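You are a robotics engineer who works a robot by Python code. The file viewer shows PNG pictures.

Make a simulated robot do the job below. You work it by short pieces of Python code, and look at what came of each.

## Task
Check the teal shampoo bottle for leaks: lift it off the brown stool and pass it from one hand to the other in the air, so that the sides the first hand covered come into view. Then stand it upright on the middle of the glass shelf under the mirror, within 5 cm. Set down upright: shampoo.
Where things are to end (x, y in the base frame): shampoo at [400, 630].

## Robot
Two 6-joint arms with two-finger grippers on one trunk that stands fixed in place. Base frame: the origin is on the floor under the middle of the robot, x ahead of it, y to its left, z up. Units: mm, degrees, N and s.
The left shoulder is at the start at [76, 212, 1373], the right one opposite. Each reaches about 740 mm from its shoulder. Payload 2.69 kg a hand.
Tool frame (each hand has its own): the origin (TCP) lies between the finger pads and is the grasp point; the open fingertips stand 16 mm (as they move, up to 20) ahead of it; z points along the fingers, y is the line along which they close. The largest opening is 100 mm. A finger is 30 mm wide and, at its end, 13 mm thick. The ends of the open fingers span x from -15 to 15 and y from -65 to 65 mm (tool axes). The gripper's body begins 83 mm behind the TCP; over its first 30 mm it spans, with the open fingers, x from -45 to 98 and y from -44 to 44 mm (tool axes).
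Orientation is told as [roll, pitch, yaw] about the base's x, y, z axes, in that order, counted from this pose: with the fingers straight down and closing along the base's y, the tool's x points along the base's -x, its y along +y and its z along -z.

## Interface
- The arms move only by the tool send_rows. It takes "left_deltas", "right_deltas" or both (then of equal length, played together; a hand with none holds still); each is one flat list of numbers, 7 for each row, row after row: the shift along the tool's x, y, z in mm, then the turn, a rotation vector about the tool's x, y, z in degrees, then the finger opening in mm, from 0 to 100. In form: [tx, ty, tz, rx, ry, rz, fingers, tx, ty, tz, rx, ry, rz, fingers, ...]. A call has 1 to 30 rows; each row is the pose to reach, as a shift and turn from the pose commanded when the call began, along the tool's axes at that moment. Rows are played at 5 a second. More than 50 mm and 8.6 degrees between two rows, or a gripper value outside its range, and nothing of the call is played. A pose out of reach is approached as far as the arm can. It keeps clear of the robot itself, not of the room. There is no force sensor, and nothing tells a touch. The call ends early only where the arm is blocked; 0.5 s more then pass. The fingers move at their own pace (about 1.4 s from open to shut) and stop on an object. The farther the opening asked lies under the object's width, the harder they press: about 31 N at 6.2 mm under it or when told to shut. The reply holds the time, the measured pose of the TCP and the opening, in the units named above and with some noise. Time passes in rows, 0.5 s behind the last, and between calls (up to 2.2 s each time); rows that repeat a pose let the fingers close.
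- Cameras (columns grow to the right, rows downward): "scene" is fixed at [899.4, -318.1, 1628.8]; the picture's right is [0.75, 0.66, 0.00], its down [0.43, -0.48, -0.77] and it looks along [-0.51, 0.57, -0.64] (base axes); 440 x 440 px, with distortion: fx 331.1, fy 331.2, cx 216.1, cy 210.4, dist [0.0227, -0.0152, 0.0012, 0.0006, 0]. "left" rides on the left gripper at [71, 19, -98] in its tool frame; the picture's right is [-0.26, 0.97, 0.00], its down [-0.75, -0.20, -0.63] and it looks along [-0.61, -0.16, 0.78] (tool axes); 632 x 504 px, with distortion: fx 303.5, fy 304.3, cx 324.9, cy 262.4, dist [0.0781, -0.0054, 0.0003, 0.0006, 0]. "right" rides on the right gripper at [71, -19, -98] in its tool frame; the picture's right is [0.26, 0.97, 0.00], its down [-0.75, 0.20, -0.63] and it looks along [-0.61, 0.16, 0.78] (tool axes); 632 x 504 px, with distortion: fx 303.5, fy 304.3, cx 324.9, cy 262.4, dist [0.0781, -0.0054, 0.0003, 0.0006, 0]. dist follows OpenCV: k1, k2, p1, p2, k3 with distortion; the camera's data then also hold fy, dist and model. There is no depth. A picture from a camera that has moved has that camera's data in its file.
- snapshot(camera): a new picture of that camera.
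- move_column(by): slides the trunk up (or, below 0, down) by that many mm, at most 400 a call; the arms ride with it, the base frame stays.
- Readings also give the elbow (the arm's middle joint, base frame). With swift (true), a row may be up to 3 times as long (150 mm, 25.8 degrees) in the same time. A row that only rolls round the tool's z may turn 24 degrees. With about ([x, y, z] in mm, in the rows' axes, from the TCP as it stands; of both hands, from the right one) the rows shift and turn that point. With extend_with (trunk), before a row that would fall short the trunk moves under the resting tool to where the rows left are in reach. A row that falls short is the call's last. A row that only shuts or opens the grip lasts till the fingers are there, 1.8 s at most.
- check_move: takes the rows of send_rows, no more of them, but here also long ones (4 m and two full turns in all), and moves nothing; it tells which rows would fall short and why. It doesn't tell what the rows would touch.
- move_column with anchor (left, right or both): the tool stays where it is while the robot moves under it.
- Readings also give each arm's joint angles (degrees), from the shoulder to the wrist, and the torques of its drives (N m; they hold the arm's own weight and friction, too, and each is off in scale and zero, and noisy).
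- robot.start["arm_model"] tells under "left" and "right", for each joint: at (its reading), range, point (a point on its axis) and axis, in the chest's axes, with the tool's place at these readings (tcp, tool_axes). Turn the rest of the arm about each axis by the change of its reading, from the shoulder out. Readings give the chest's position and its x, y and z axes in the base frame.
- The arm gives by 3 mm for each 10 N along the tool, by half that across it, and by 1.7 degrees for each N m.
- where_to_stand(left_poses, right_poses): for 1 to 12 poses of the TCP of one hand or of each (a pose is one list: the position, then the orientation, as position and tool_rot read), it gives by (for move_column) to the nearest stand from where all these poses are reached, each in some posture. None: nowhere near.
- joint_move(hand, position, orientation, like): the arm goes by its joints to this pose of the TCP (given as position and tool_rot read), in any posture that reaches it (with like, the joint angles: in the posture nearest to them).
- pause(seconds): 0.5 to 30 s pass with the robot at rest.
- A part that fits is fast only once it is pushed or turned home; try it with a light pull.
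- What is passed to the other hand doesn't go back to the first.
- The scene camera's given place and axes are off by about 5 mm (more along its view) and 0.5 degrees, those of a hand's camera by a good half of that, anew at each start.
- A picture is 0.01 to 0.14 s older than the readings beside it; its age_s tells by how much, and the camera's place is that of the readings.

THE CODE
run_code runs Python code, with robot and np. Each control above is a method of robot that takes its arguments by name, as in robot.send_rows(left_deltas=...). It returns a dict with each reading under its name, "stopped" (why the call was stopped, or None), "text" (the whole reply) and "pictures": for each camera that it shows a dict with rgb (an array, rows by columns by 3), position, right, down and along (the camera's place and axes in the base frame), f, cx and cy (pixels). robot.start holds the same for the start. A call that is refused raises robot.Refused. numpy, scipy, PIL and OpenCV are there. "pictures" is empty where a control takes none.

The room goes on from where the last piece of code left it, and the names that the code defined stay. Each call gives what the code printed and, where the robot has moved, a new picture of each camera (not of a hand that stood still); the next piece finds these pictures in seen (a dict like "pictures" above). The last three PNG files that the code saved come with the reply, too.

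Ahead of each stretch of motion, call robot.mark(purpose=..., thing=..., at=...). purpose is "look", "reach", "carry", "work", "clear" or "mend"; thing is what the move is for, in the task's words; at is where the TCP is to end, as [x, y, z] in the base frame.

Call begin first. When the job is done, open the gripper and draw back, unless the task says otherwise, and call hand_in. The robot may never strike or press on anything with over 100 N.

Request:
begin()

```text
The code runs in /workdir/runs/start0.
time: 0.0
left_position: [250.7, 286.8, 1344.1]
left_tool_rot: [0.0, 0.0, 0.1]
left_grip_width: 100.1
left_joint angles: [19.5, 125.7, 0.0, 124.2, -49.6, 86.8, -147.2]
left_joint torques: [5.08, 6.67, 0.04, -2.66, 0.75, 0.07, 0.01]
left_elbow: [71.2, 443.6, 1541.3]
right_position: [563.1, -210.8, 1094.0]
right_tool_rot: [-0.1, 0.0, 0.0]
right_grip_width: 100.3
right_joint angles: [53.5, 6.9, 0.0, 64.2, 12.0, -115.1, 13.6]
right_joint torques: [14.1, 5.81, 1.33, 2.73, -0.88, 0.16, -0.13]
right_elbow: [328.0, -203.0, 1224.5]
trunk travel left (down, up): [-930.0, 10.0]
chest position: [0.1, -0.4, 1372.2]
chest axes: [[1.0, 0.0, -0.0001], [0.0, 1.0, -0.0001], [0.0001, 0.0001, 1.0]]
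at 0 s; pictures: scene, right, left
```

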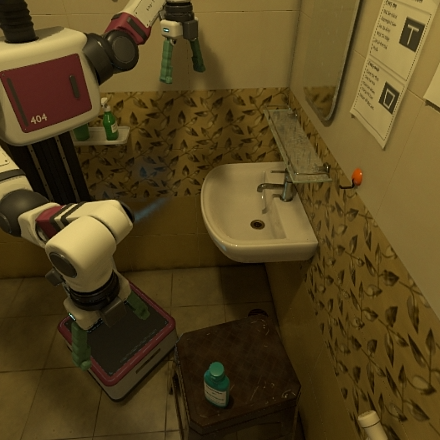

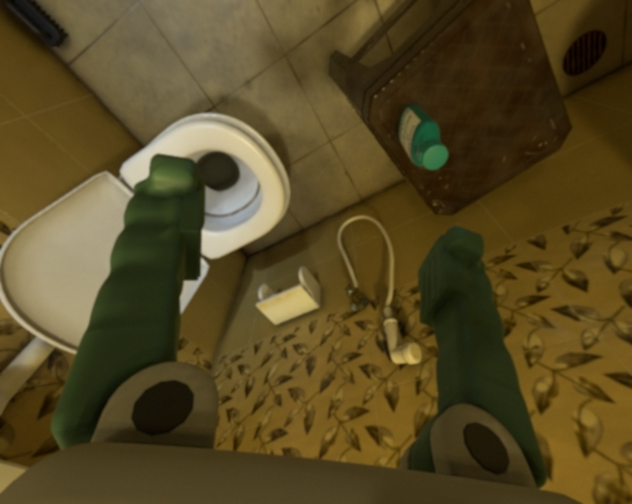

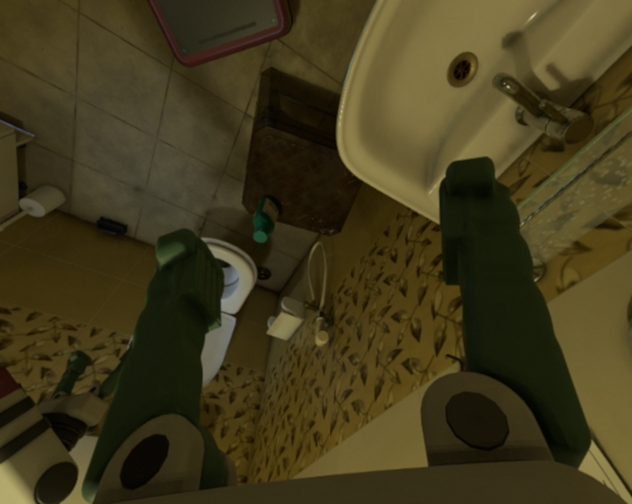

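```python
import numpy as np, cv2, json
from PIL import Image
st=robot.start
print(st.keys())
for k,v in st['pictures'].items():
    print(k,{a:b for a,b in v.items() if a!='rgb'})
print(st['arm_model'])
print(st['text'])
def save(name,rgb,crop=None,scale=3,gamma=1.0):
    a=rgb
    if crop: a=a[crop[1]:crop[3],crop[0]:crop[2]]
    a=(255*(a/255.0)**gamma).astype(np.uint8)
    a=cv2.resize(a,None,fx=scale,fy=scale,interpolation=cv2.INTER_CUBIC)
    Image.fromarray(a).save(name)
save('s.png',st['pictures']['scene']['rgb'],scale=3,gamma=0.7)
save('r.png',st['pictures']['right']['rgb'],scale=2,gamma=0.7)
save('l.png',st['pictures']['left']['rgb'],scale=2,gamma=0.7)
```

```text
dict_keys(['stopped', 'text', 'time', 'left_position', 'left_tool_rot', 'left_grip_width', 'left_joint angles', 'left_joint torques', 'left_elbow', 'right_position', 'right_tool_rot', 'right_grip_width', 'right_joint angles', 'right_joint torques', 'right_elbow', 'trunk travel left (down, up)', 'chest position', 'chest axes', 'pictures', 'arm_model'])
scene {'position': array([ 899.4, -318.1, 1628.8]), 'right': array([0.7471, 0.6648, 0.    ]), 'down': array([ 0.4275, -0.4804, -0.7658]), 'along': array([-0.5091,  0.5721, -0.6431]), 'f': 331.1, 'cx': 216.1, 'cy': 210.4, 'fy': 331.2, 'dist': array([ 0.0227, -0.0152,  0.0012,  0.0006,  0.    ]), 'model': 'radial', 'age_s': 0.046}
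right {'position': array([ 490.6, -229.9, 1193.8]), 'right': array([-0.2573,  0.9664,  0.0011]), 'down': array([0.7512, 0.1994, 0.6293]), 'along': array([ 0.6079,  0.1627, -0.7772]), 'f': 303.5, 'cx': 324.9, 'cy': 262.4, 'fy': 304.3, 'dist': array([ 0.0781, -0.0054,  0.0003,  0.0006,  0.    ]), 'model': 'radial', 'age_s': 0.026}
left {'position': array([ 178.6,  302.8, 1443.2]), 'right': array([0.259 , 0.9658, 0.0016]), 'down': array([ 0.7502, -0.2023,  0.6295]), 'along': array([ 0.6083, -0.1619, -0.7769]), 'f': 303.5, 'cx': 324.9, 'cy': 262.4, 'fy': 304.3, 'dist': array([ 0.0781, -0.0054,  0.0003,  0.0006,  0.    ]), 'model': 'radial', 'age_s': 0.016}
{'left': {'at': [19.46, 125.7, 0.0, 124.2, -49.62, 86.84, -147.21], 'range': [[-66.0, 170.0], [-23.0, 147.0], [0.0, 0.0], [2.0, 144.0], [-164.0, 164.0], [-115.0, 115.0], [-172.0, 172.0]], 'point': [[69.8, 147.9, 0.1], [76.1, 211.8, 1.1], [67.0, 282.3, 50.0], [71.6, 444.2, 172.8], [147.0, 420.6, 186.5], [250.5, 286.2, 177.6], [250.6, 286.2, 122.6]], 'axis': [[0.0, -0.9553, -0.2956], [0.9429, -0.0985, 0.3183], [0.0, 0.0, 0.0], [0.316, 0.5676, -0.7603], [-0.8393, 0.5409, 0.055], [0.5417, 0.8406, 0.0005], [-0.0004, -0.0004, 1.0]], 'slides': [False, False, False, False, False, False, False], 'tcp': [250.6, 286.3, -27.4], 'tool_axes': [[-1.0, 0.0001, -0.0004], [0.0001, 1.0, 0.0004], [0.0004, 0.0004, -1.0]]}, 'right': {'at': [53.5, 6.86, 0.0, 64.15, 12.04, -115.1, 13.6], 'range': [[-66.0, 170.0], [-23.0, 147.0], [0.0, 0.0], [2.0, 144.0], [-164.0, 164.0], [-115.0, 115.0], [-172.0, 172.0]], 'point': [[69.8, -148.1, 0.1], [85.1, -210.1, 7.4], [153.3, -210.2, -45.4], [328.9, -204.0, -147.5], [407.7, -190.9, -139.9], [561.9, -212.1, -72.0], [561.9, -212.1, -127.0]], 'axis': [[0.0, -0.9554, 0.2954], [-0.5948, -0.2375, -0.768], [0.0, 0.0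, 0.0], [0.144, -0.9714, 0.1888], [0.8801, 0.213, 0.4244], [0.2353, -0.9719, -0.0001], [0.0001, 0.0001, -1.0]], 'slides': [False, False, False, False, False, False, False], 'tcp': [561.9, -212.1, -277.0], 'tool_axes': [[-1.0, 0.0, -0.0001], [0.0, 1.0, 0.0001], [0.0001, 0.0001, -1.0]]}}
time: 0.0
left_position: [250.7, 286.8, 1344.1]
left_tool_rot: [0.0, 0.0, 0.1]
left_grip_width: 100.1
left_joint angles: [19.5, 125.7, 0.0, 124.2, -49.6, 86.8, -147.2]
left_joint torques: [5.08, 6.67, 0.04, -2.66, 0.75, 0.07, 0.01]
left_elbow: [71.2, 443.6, 1541.3]
right_position: [563.1, -210.8, 1094.0]
right_tool_rot: [-0.1, 0.0, 0.0]
right_grip_width: 100.3
right_joint angles: [53.5, 6.9, 0.0, 64.2, 12.0, -115.1, 13.6]
right_joint torques: [14.1, 5.81, 1.33, 2.73, -0.88, 0.16, -0.13]
right_elbow: [328.0, -203.0, 1224.5]
trunk travel left (down, up): [-930.0, 10.0]
chest position: [0.1, -0.4, 1372.2]
chest axes: [[1.0, 0.0, -0.0001], [0.0, 1.0, -0.0001], [0.0001, 0.0001, 1.0]]
at 0 s; pictures: s.png, r.png, l.png
```

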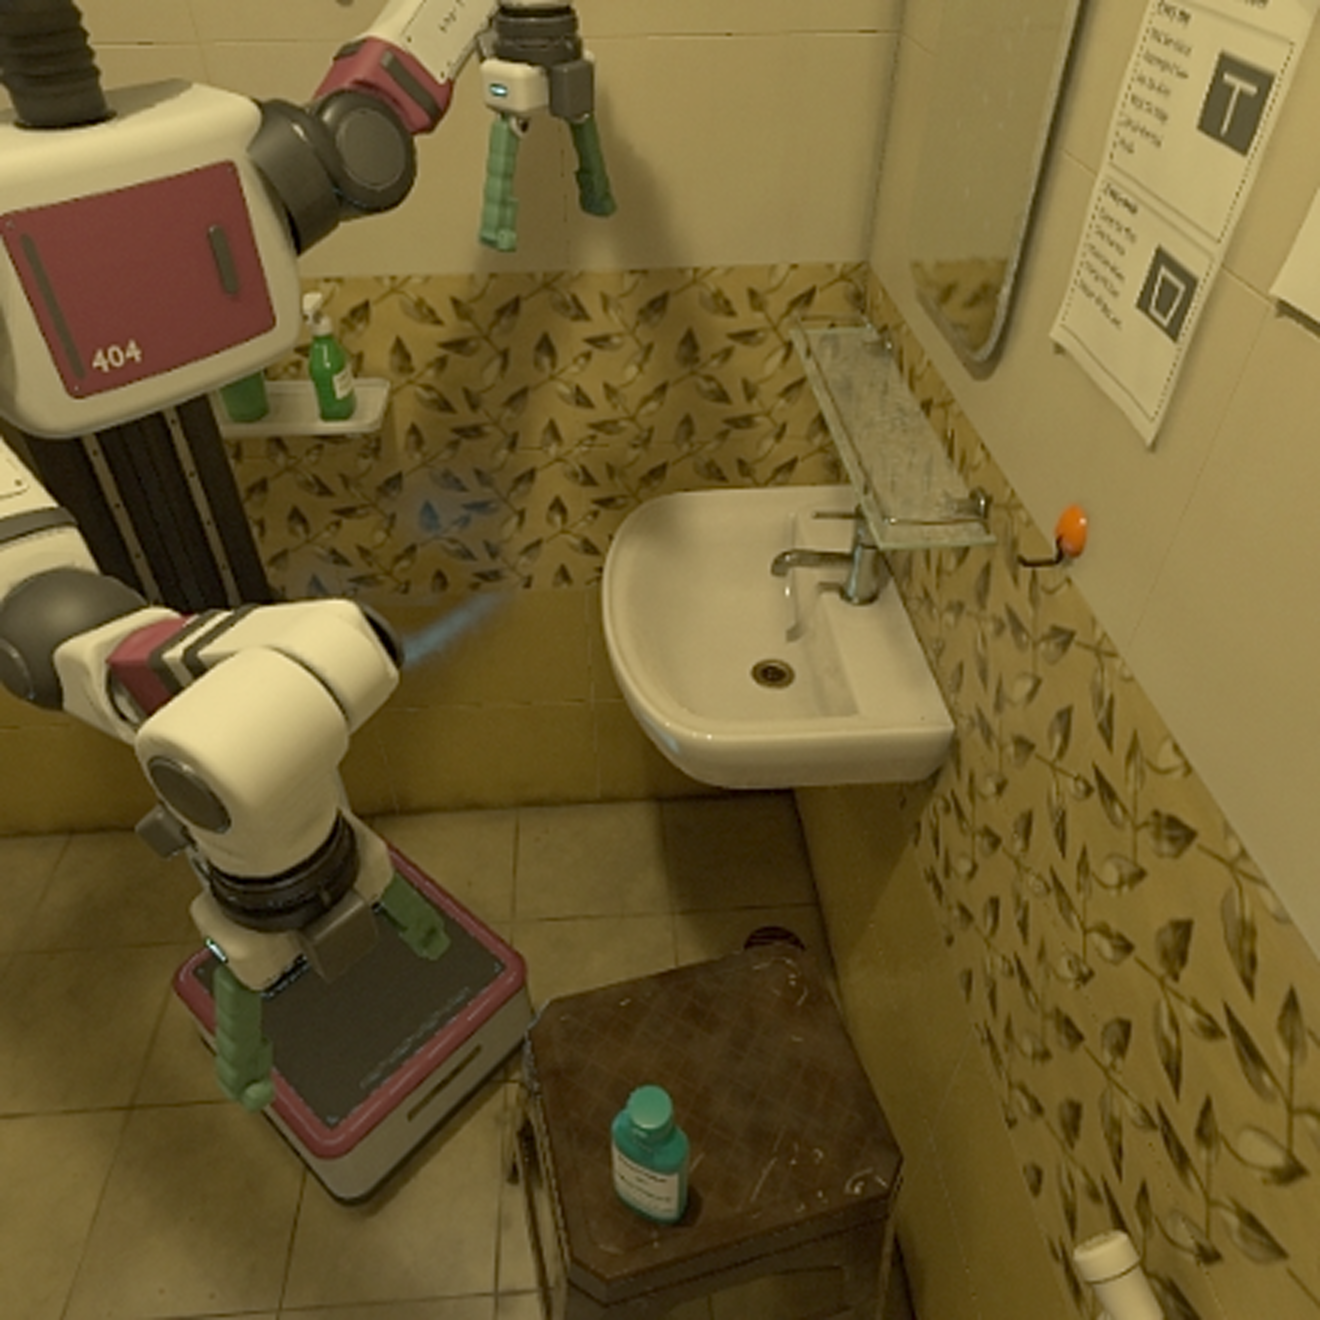

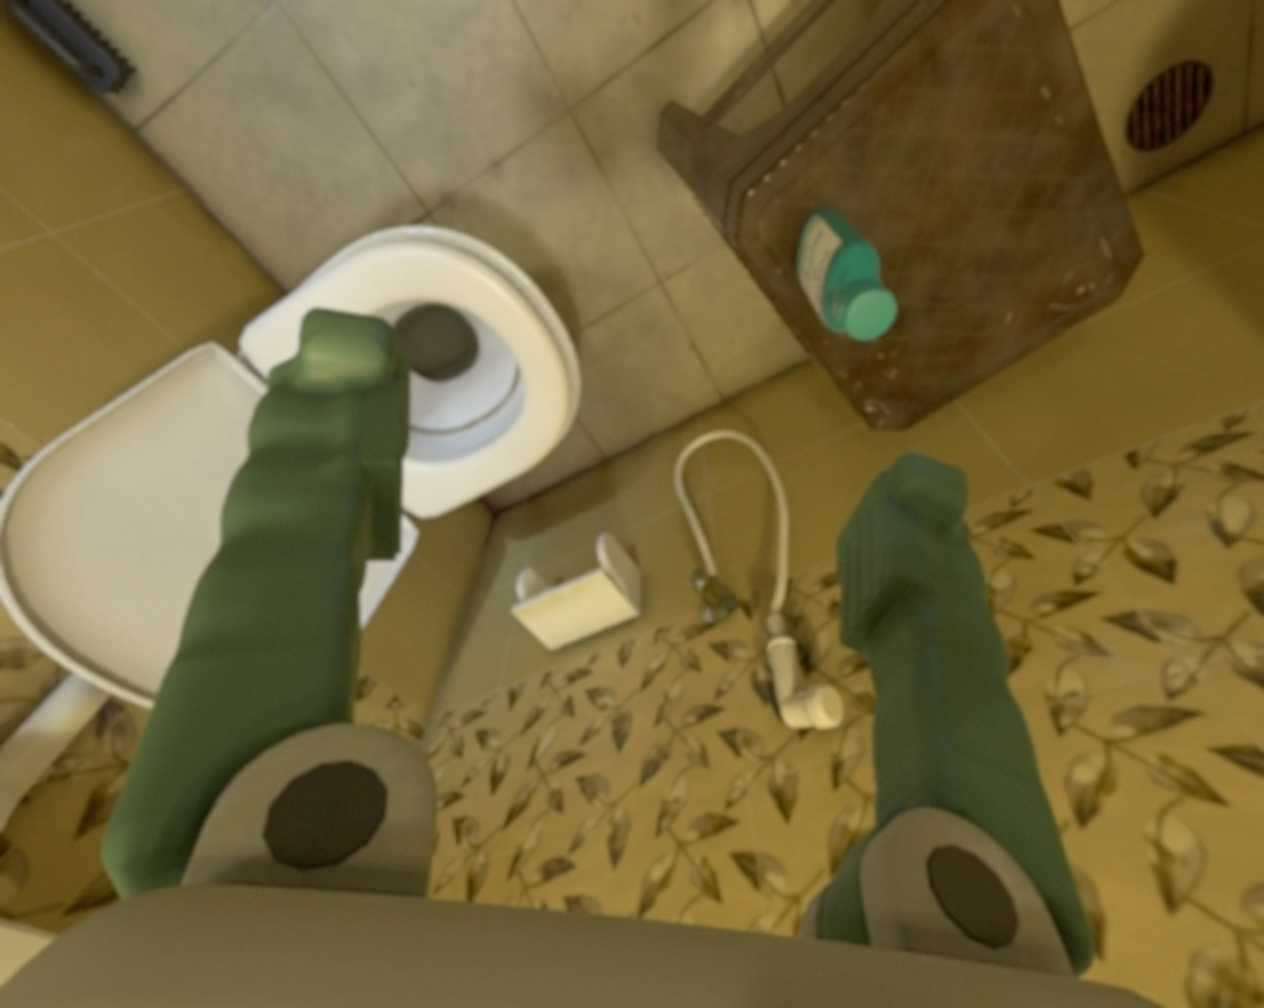

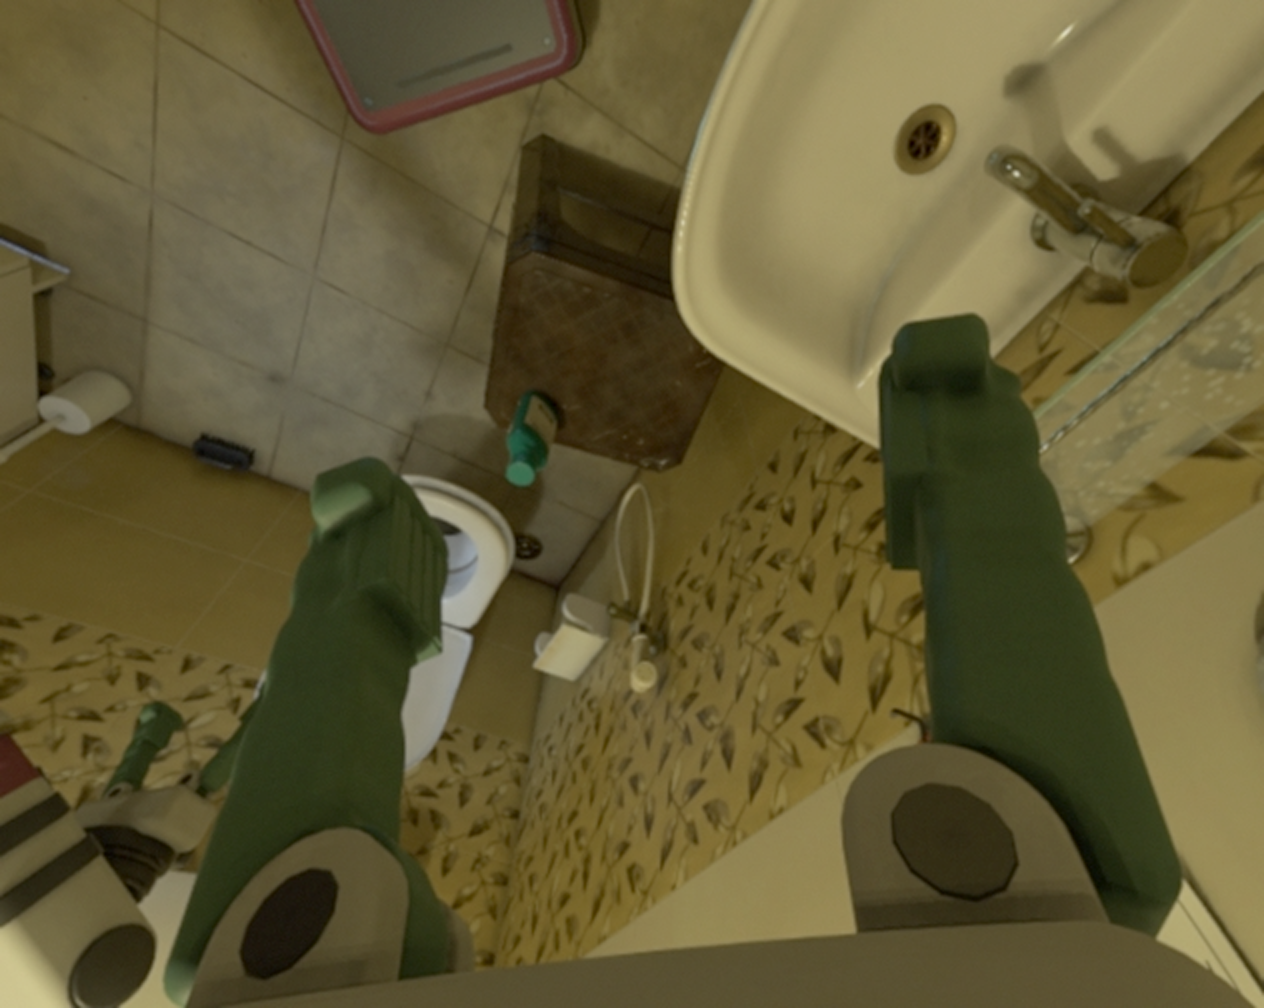

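```python
P0=st['pictures']
def ray(c,u,v):
    K=np.array([[c['f'],0,c['cx']],[0,c['fy'],c['cy']],[0,0,1]])
    p=cv2.undistortPoints(np.array([[[u,v]]],float),K,np.array(c['dist'],float))[0,0]
    d=p[0]*np.array(c['right'])+p[1]*np.array(c['down'])+np.array(c['along'])
    return np.array(c['position'],float),d/np.linalg.norm(d)
def proj(c,P):
    P=np.atleast_2d(np.array(P,float))-c['position']
    R=np.array([c['right'],c['down'],c['along']])
    Q=P@R.T
    K=np.array([[c['f'],0,c['cx']],[0,c['fy'],c['cy']],[0,0,1]])
    return cv2.projectPoints(Q,np.zeros(3),np.zeros(3),K,np.array(c['dist'],float))[0][:,0]
def tri(obs):
    A=np.zeros((3,3));b=np.zeros(3);rs=[]
    for c,u,v in obs:
        o,d=ray(c,u,v);M=np.eye(3)-np.outer(d,d);A+=M;b+=M@o;rs.append((o,M))
    X=np.linalg.solve(A,b)
    return X.round(1),[round(float(np.linalg.norm(M@(X-o))),1) for o,M in rs]
def onz(c,u,v,z):
    o,d=ray(c,u,v);return (o+d*(z-o[2])/d[2]).round(1)
def zoom(name,rgb,crop,scale=8,gamma=0.7,step=10,pts=None,lines=None):
    x0,y0,x1,y1=crop
    a=rgb[y0:y1,x0:x1]
    a=(255*(a/255.0)**gamma).astype(np.uint8)
    a=np.ascontiguousarray(cv2.resize(a,None,fx=scale,fy=scale,interpolation=cv2.INTER_CUBIC))
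    f=lambda u,v:(int(round((u-x0+0.5)*scale-0.5)),int(round((v-y0+0.5)*scale-0.5)))
    for u in range((x0//step+1)*step,x1,step):
        p=f(u,y0)[0];cv2.line(a,(p,0),(p,8),(255,255,255),1);cv2.putText(a,str(u),(p-14,22),0,0.45,(255,255,255),1)
    for v in range((y0//step+1)*step,y1,step):
        p=f(x0,v)[1];cv2.line(a,(0,p),(8,p),(255,255,255),1);cv2.putText(a,str(v),(10,p+5),0,0.45,(255,255,255),1)
    if pts is not None:
        for u,v in pts: cv2.circle(a,f(u,v),2,(255,0,0),-1)
    if lines is not None:
        for L in lines:
            for p,q in zip(L[:-1],L[1:]): cv2.line(a,f(*p),f(*q),(255,0,0),1)
    Image.fromarray(a).save(name)
zoom('a.png',P0['scene']['rgb'],(180,345,260,425),12)
zoom('b.png',P0['right']['rgb'],(380,90,470,180),11)
zoom('c.png',P0['left']['rgb'],(230,180,305,255),12)
```

```text
at 0 s; pictures: a.png, b.png, c.png
```

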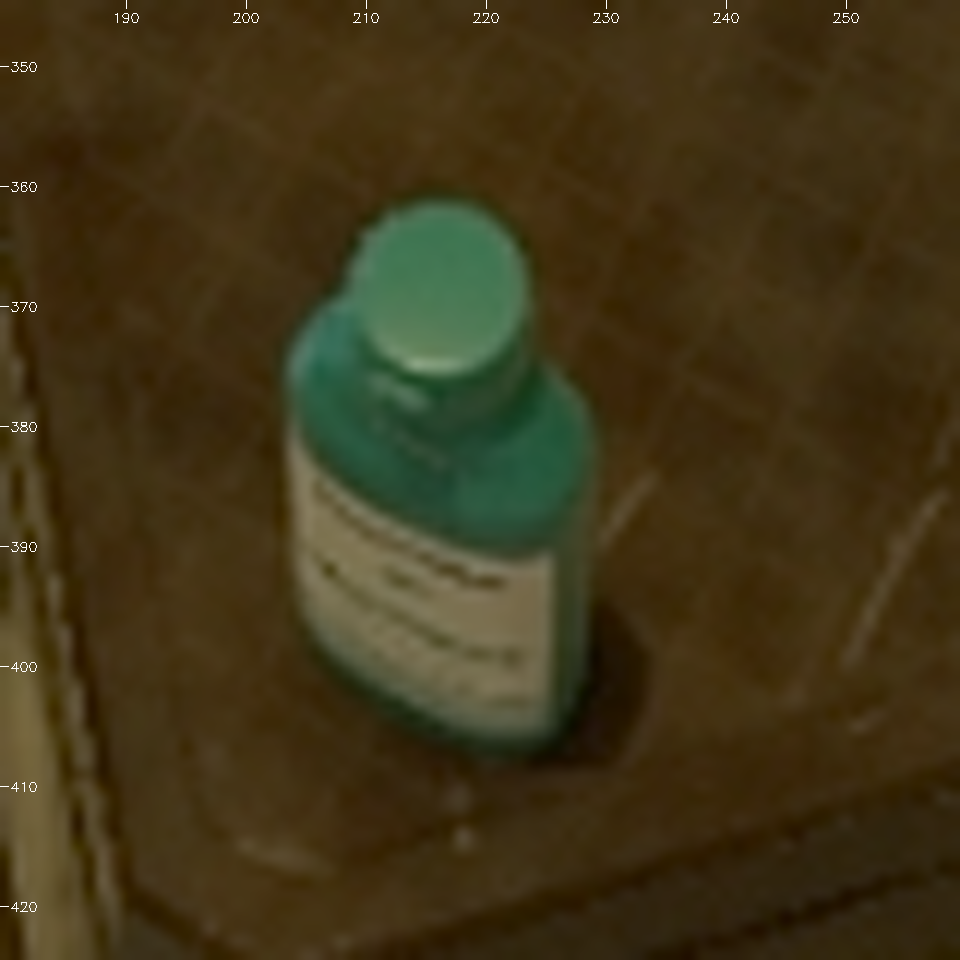

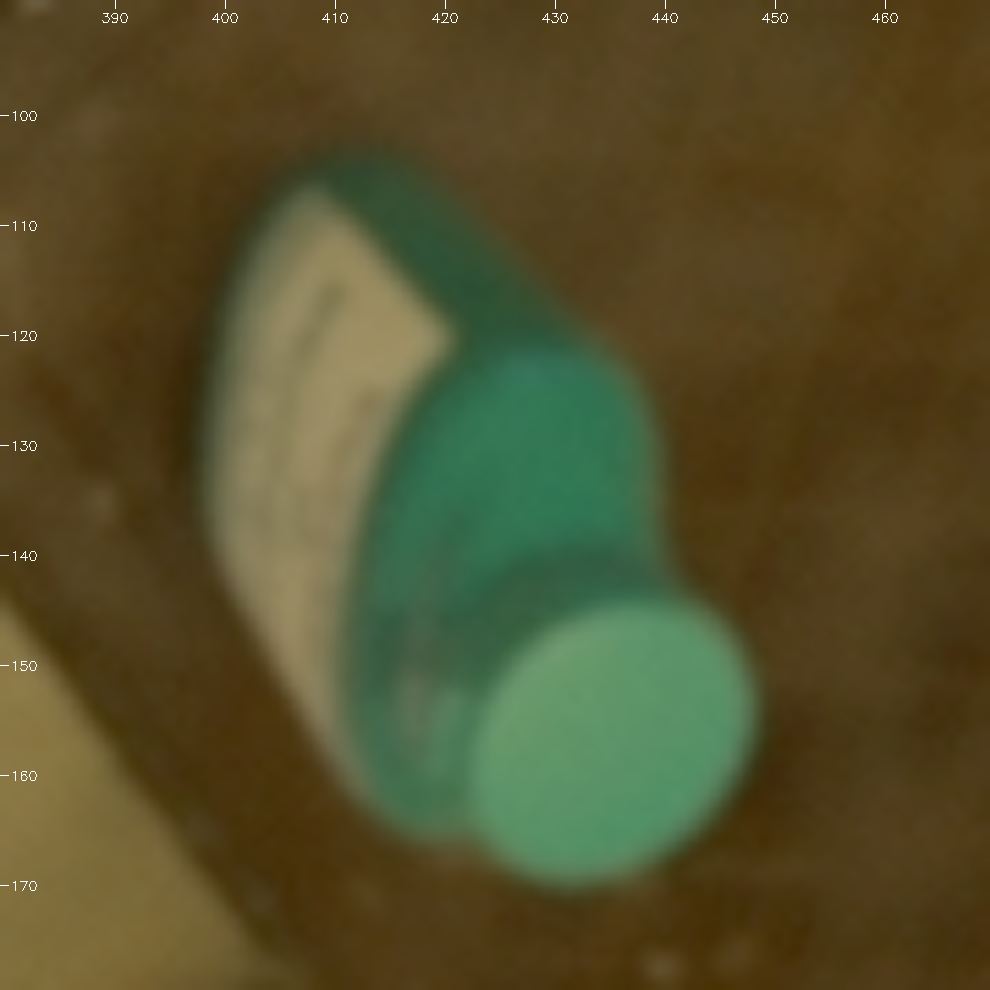

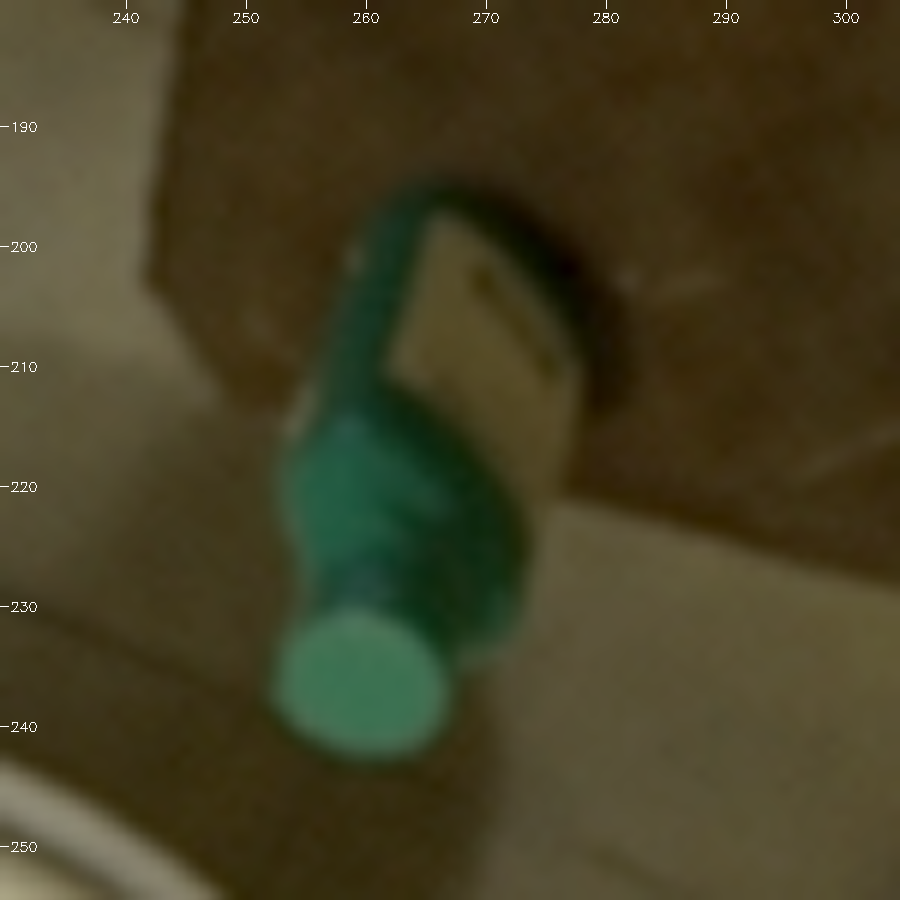

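```python
S,Rr,Ll=P0['scene'],P0['right'],P0['left']
print(tri([(S,216.2,368.3),(Rr,435.2,156.8),(Ll,259.6,236.4)]))
print(tri([(S,216.2,368.3),(Rr,435.2,156.8)]))
print(tri([(Rr,435.2,156.8),(Ll,259.6,236.4)]))
zoom('a.png',S['rgb'],(240,90,380,230),8)
zoom('b.png',Ll['rgb'],(480,60,632,320),5)
zoom('c.png',S['rgb'],(160,300,320,440),7)
```

```text
(array([617.4,  -8.2, 703.6]), [6.7, 4.6, 4.0])
(array([619. ,  -6.7, 703.4]), [5.4, 5.4])
(array([618.5, -11.7, 699.4]), [2.0, 2.0])
at 0 s; pictures: a.png, b.png, c.png
```

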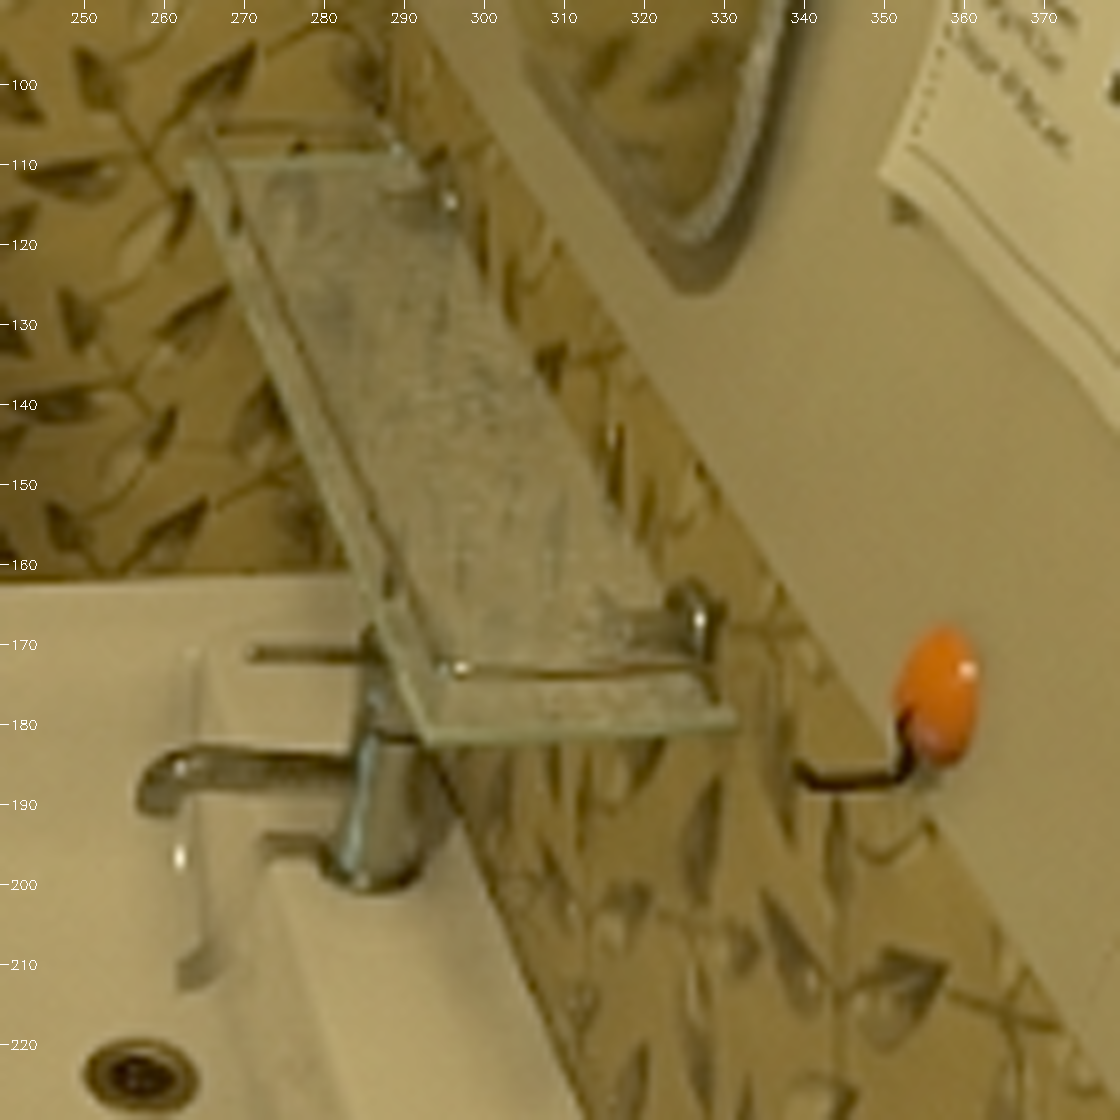

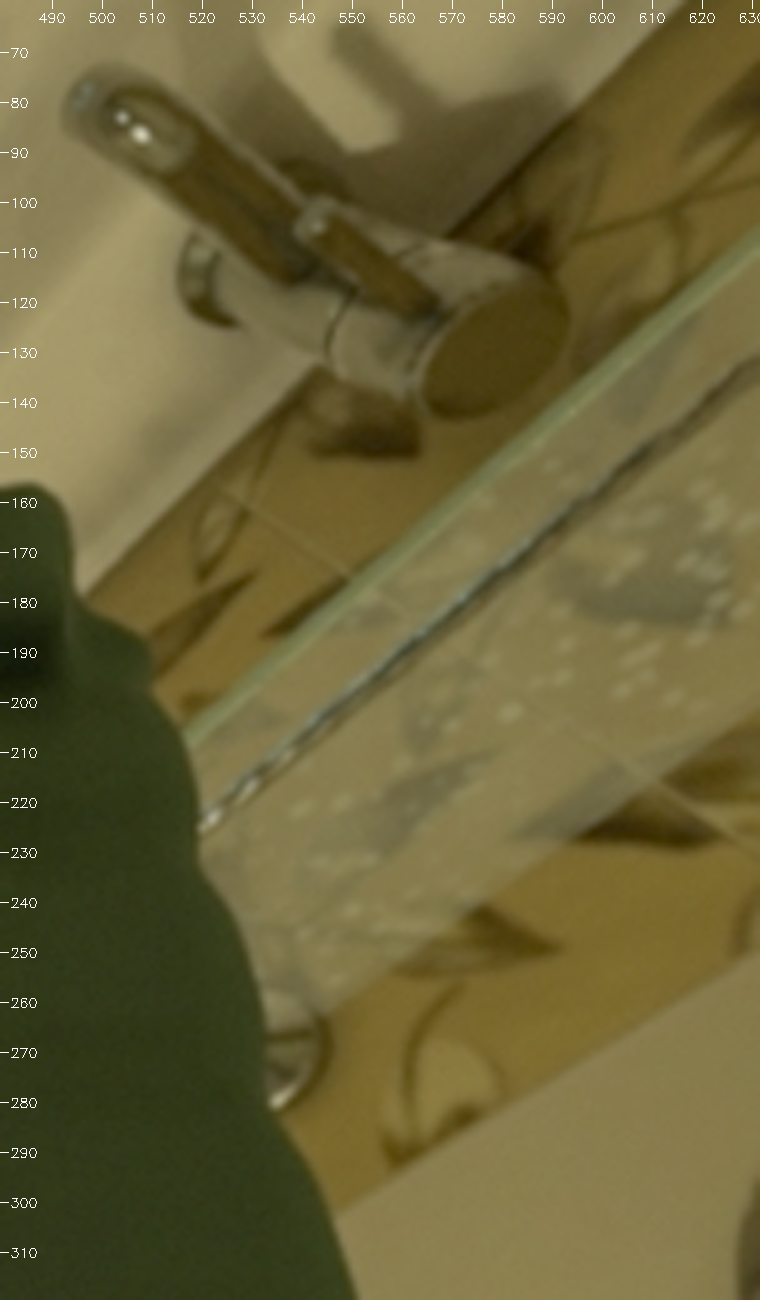

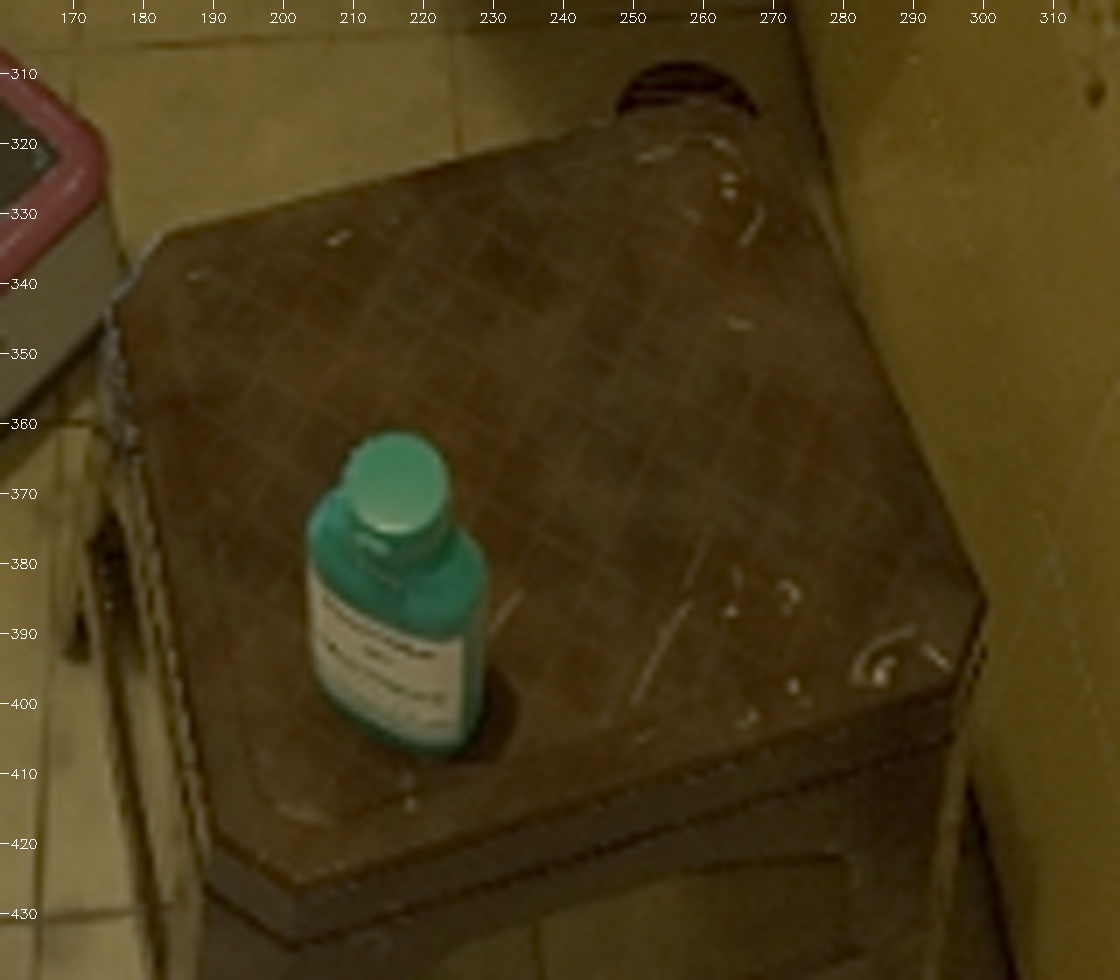

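```python
zoom('a.png',Rr['rgb'],(340,0,600,230),5,step=20)
zoom('b.png',Ll['rgb'],(230,100,380,250),8)
zoom('c.png',Ll['rgb'],(320,0,632,260),4,step=20)
```

```text
at 0 s; pictures: a.png, b.png, c.png
```

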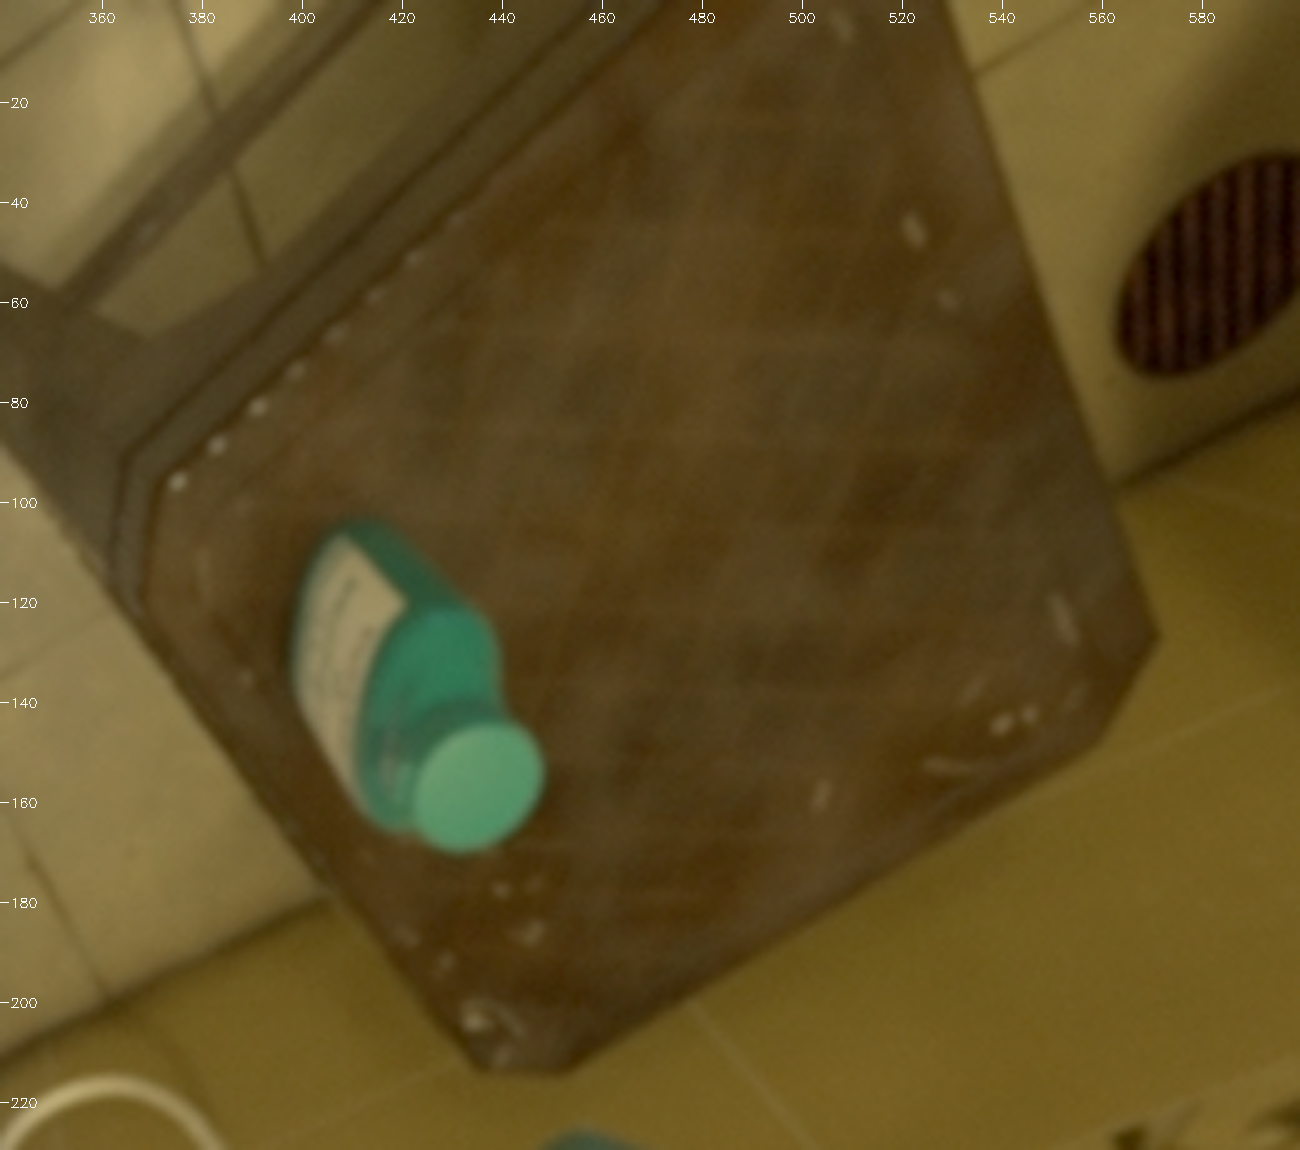

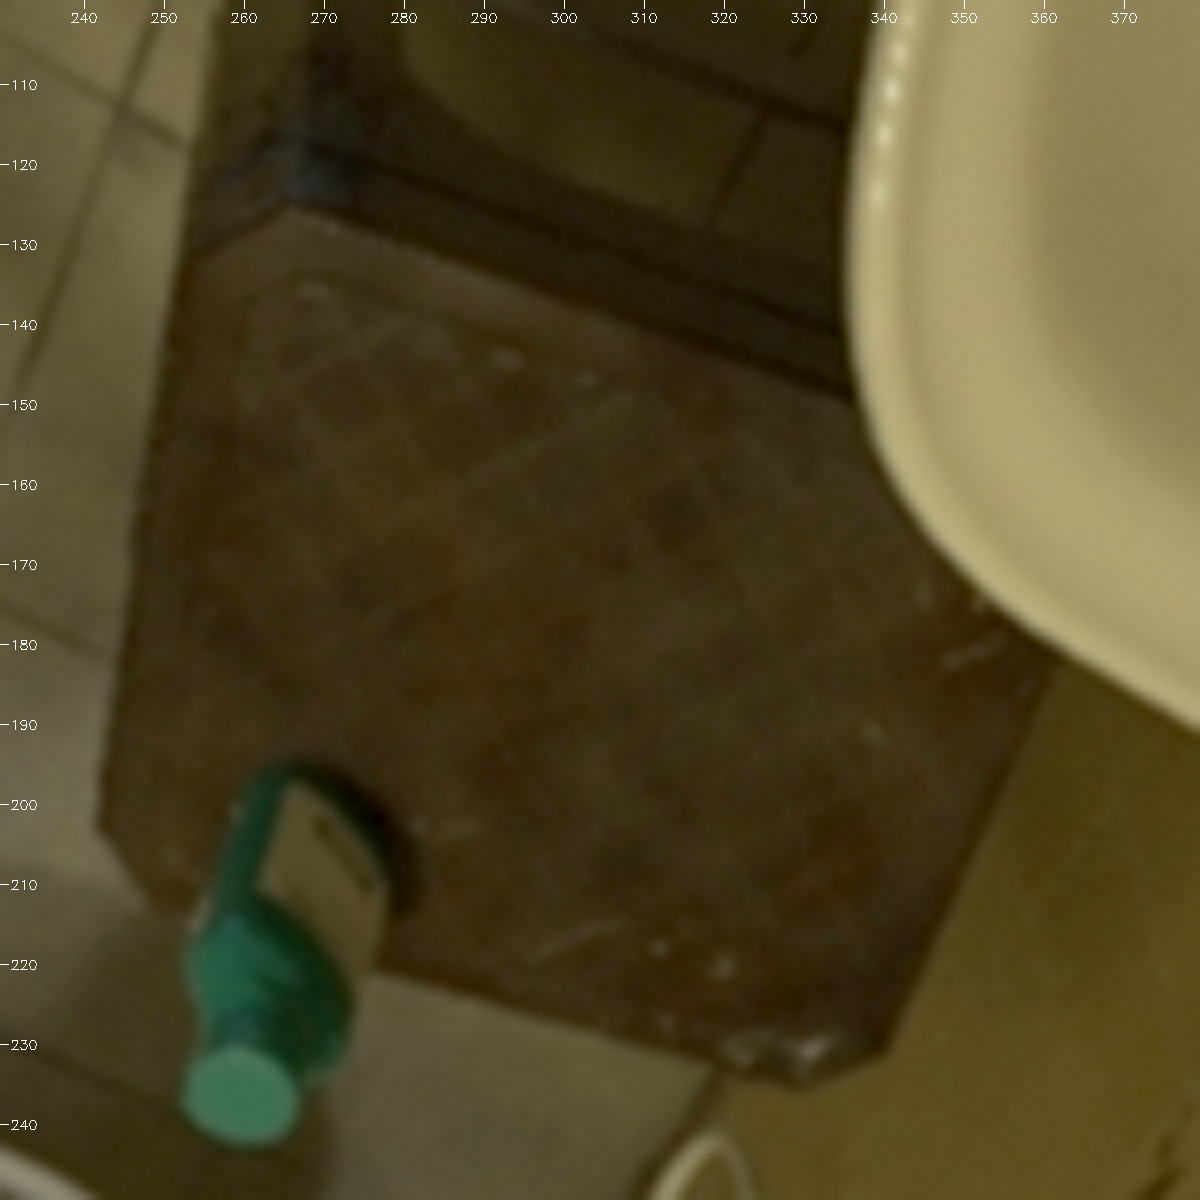

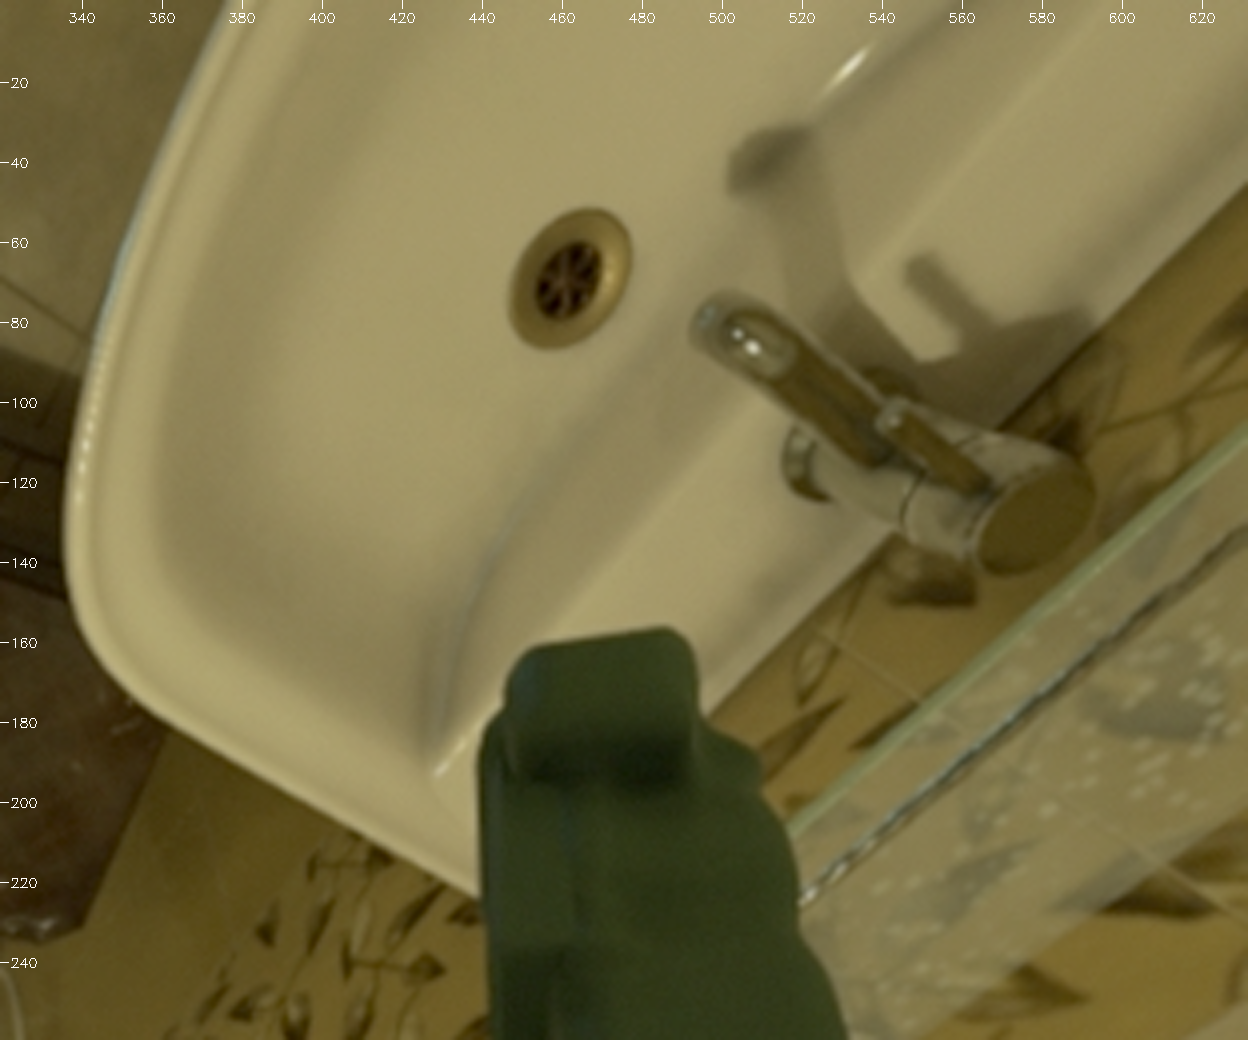

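```python
M={
'cap':[(S,216.2,368.3),(Rr,435.2,156.8),(Ll,259.6,236.4)],
'c1':[(S,189.3,418),(Rr,372,96),(Ll,241.7,203)],
'c2':[(S,201.5,426),(Rr,368,122),(Ll,248.7,213.5)],
'c3':[(S,295.5,398),(Rr,435.5,213.5),(Ll,329.5,236)],
'c4':[(S,300.5,385),(Rr,453,214),(Ll,340.3,231)],
'c5':[(S,183,332.7),(Ll,266,125)],
'c6':[(S,175.5,343),(Ll,253,132)],
'scr1':[(S,208,333.5),(Rr,522.5,45.5),(Ll,293,144.3)],
'scr2':[(S,265.3,345.8),(Rr,504,158.3),(Ll,339,191)],
'scr3':[(S,263.9,386.7),(Rr,439.8,177.3),(Ll,312,217.8)],
'scr4':[(S,272.7,384.2),(Rr,446,186),(Ll,320,220.2)],
'drain':[(S,257,224),(Ll,461.8,69.3)],
'lever':[(S,270.7,171.2),(Ll,541,102)],
'spout':[(S,259,189),(Ll,498,81)],
'hook':[(S,339.3,185),(Ll,447,355.5)],
}
for k,v in M.items(): print(k,tri(v))
for z in (1000,1020,1040,1060,1080,1100,1120):
    c=[onz(S,*p,z) for p in [(262.8,109),(290,108.5),(331,178.5),(293.3,181.5)]]
    print(z,[list(x[:2]) for x in c],np.mean(c,0).round(1))
    print('   L front',onz(Ll,519,206,z),onz(Ll,631,108,z),' back',onz(Ll,546,263,z),onz(Ll,631,199,z))
```

```text
cap (array([617.4,  -8.2, 703.6]), [6.7, 4.6, 4.0])
c1 (array([ 593. , -100.5,  499.9]), [4.4, 3.7, 2.7])
c2 (array([636.5, -92.5, 504.3]), [4.7, 5.1, 4.4])
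c3 (array([803.4, 157.2, 498.5]), [8.8, 6.9, 3.3])
c4 (array([794.4, 201.9, 496.6]), [9.6, 6.8, 4.4])
c5 (array([380.6,  78.4, 508.4]), [3.2, 3.2])
c6 (array([388.7,  34.1, 507.1]), [2.9, 2.9])
scr1 (array([453.7, 133.9, 502.4]), [7.2, 7.4, 4.2])
scr2 (array([636. , 233.3, 501.3]), [8.8, 7.7, 3.9])
scr3 (array([710.4, 117.2, 502.3]), [8.7, 6.9, 4.1])
scr4 (array([727. , 142.3, 502.3]), [8.8, 6.7, 4.1])
drain (array([349.5, 548.6, 702.5]), [4.2, 4.2])
lever (array([365.8, 574.7, 953.9]), [6.5, 6.5])
spout (array([342.3, 546.2, 878.5]), [5.4, 5.4])
hook (array([ 676.4,  390.7, 1137. ]), [6.7, 6.7])
1000 [[np.float64(77.3), np.float64(931.2)], [np.float64(168.6), np.float64(1019.2)], [np.float64(577.2), np.float64(618.6)], [np.float64(493.0), np.float64(520.7)]] [ 329.   772.4 1000. ]
   L front [ 494.6  538.4 1000. ] [ 384.3  648.1 1000. ]  back [ 631.3  597.6 1000. ] [ 527.   691.8 1000. ]
1020 [[np.float64(103.5), np.float64(891.5)], [np.float64(191.9), np.float64(976.7)], [np.float64(587.5), np.float64(588.9)], [np.float64(505.9), np.float64(494.0)]] [ 347.2  737.8 1020. ]
   L front [ 480.4  527.8 1020. ] [ 375.   632.5 1020. ]  back [ 610.9  584.3 1020. ] [ 511.3  674.3 1020. ]
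1040 [[np.float64(129.6), np.float64(851.7)], [np.float64(215.1), np.float64(934.1)], [np.float64(597.7), np.float64(559.1)], [np.float64(518.9), np.float64(467.3)]] [ 365.3  703.1 1040. ]
   L front [ 466.1  517.2 1040. ] [ 365.7  617.  1040. ]  back [ 590.5  571.  1040. ] [ 495.6  656.7 1040. ]
1060 [[np.float64(155.8), np.float64(812.0)], [np.float64(238.3), np.float64(891.6)], [np.float64(608.0), np.float64(529.3)], [np.float64(531.8), np.float64(440.6)]] [ 383.5  668.4 1060. ]
   L front [ 451.8  506.5 1060. ] [ 356.5  601.4 1060. ]  back [ 570.   557.7 1060. ] [ 479.8  639.2 1060. ]
1080 [[np.float64(181.9), np.float64(772.3)], [np.float64(261.6), np.float64(849.1)], [np.float64(618.2), np.float64(499.5)], [np.float64(544.7), np.float64(414.0)]] [ 401.6  633.7 1080. ]
   L front [ 437.6  495.9 1080. ] [ 347.2  585.8 1080. ]  back [ 549.6  544.4 1080. ] [ 464.1  621.6 1080. ]
1100 [[np.float64(208.1), np.float64(732.5)], [np.float64(284.8), np.float64(806.5)], [np.float64(628.5), np.float64(469.7)], [np.float64(557.6), np.float64(387.3)]] [ 419.8  599.  1100. ]
   L front [ 423.3  485.3 1100. ] [ 337.9  570.2 1100. ]  back [ 529.2  531.1 1100. ] [ 448.4  604.  1100. ]
1120 [[np.float64(234.2), np.float64(692.8)], [np.float64(308.1), np.float64(764.0)], [np.float64(638.7), np.float64(439.9)], [np.float64(570.6), np.float64(360.6)]] [ 437.9  564.3 1120. ]
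   L front [ 409.1  474.6 1120. ] [ 328.6  554.6 1120. ]  back [ 508.7  517.8 1120. ] [ 432.7  586.5 1120. ]
at 0 s; pictures: none, as the robot has not moved
```

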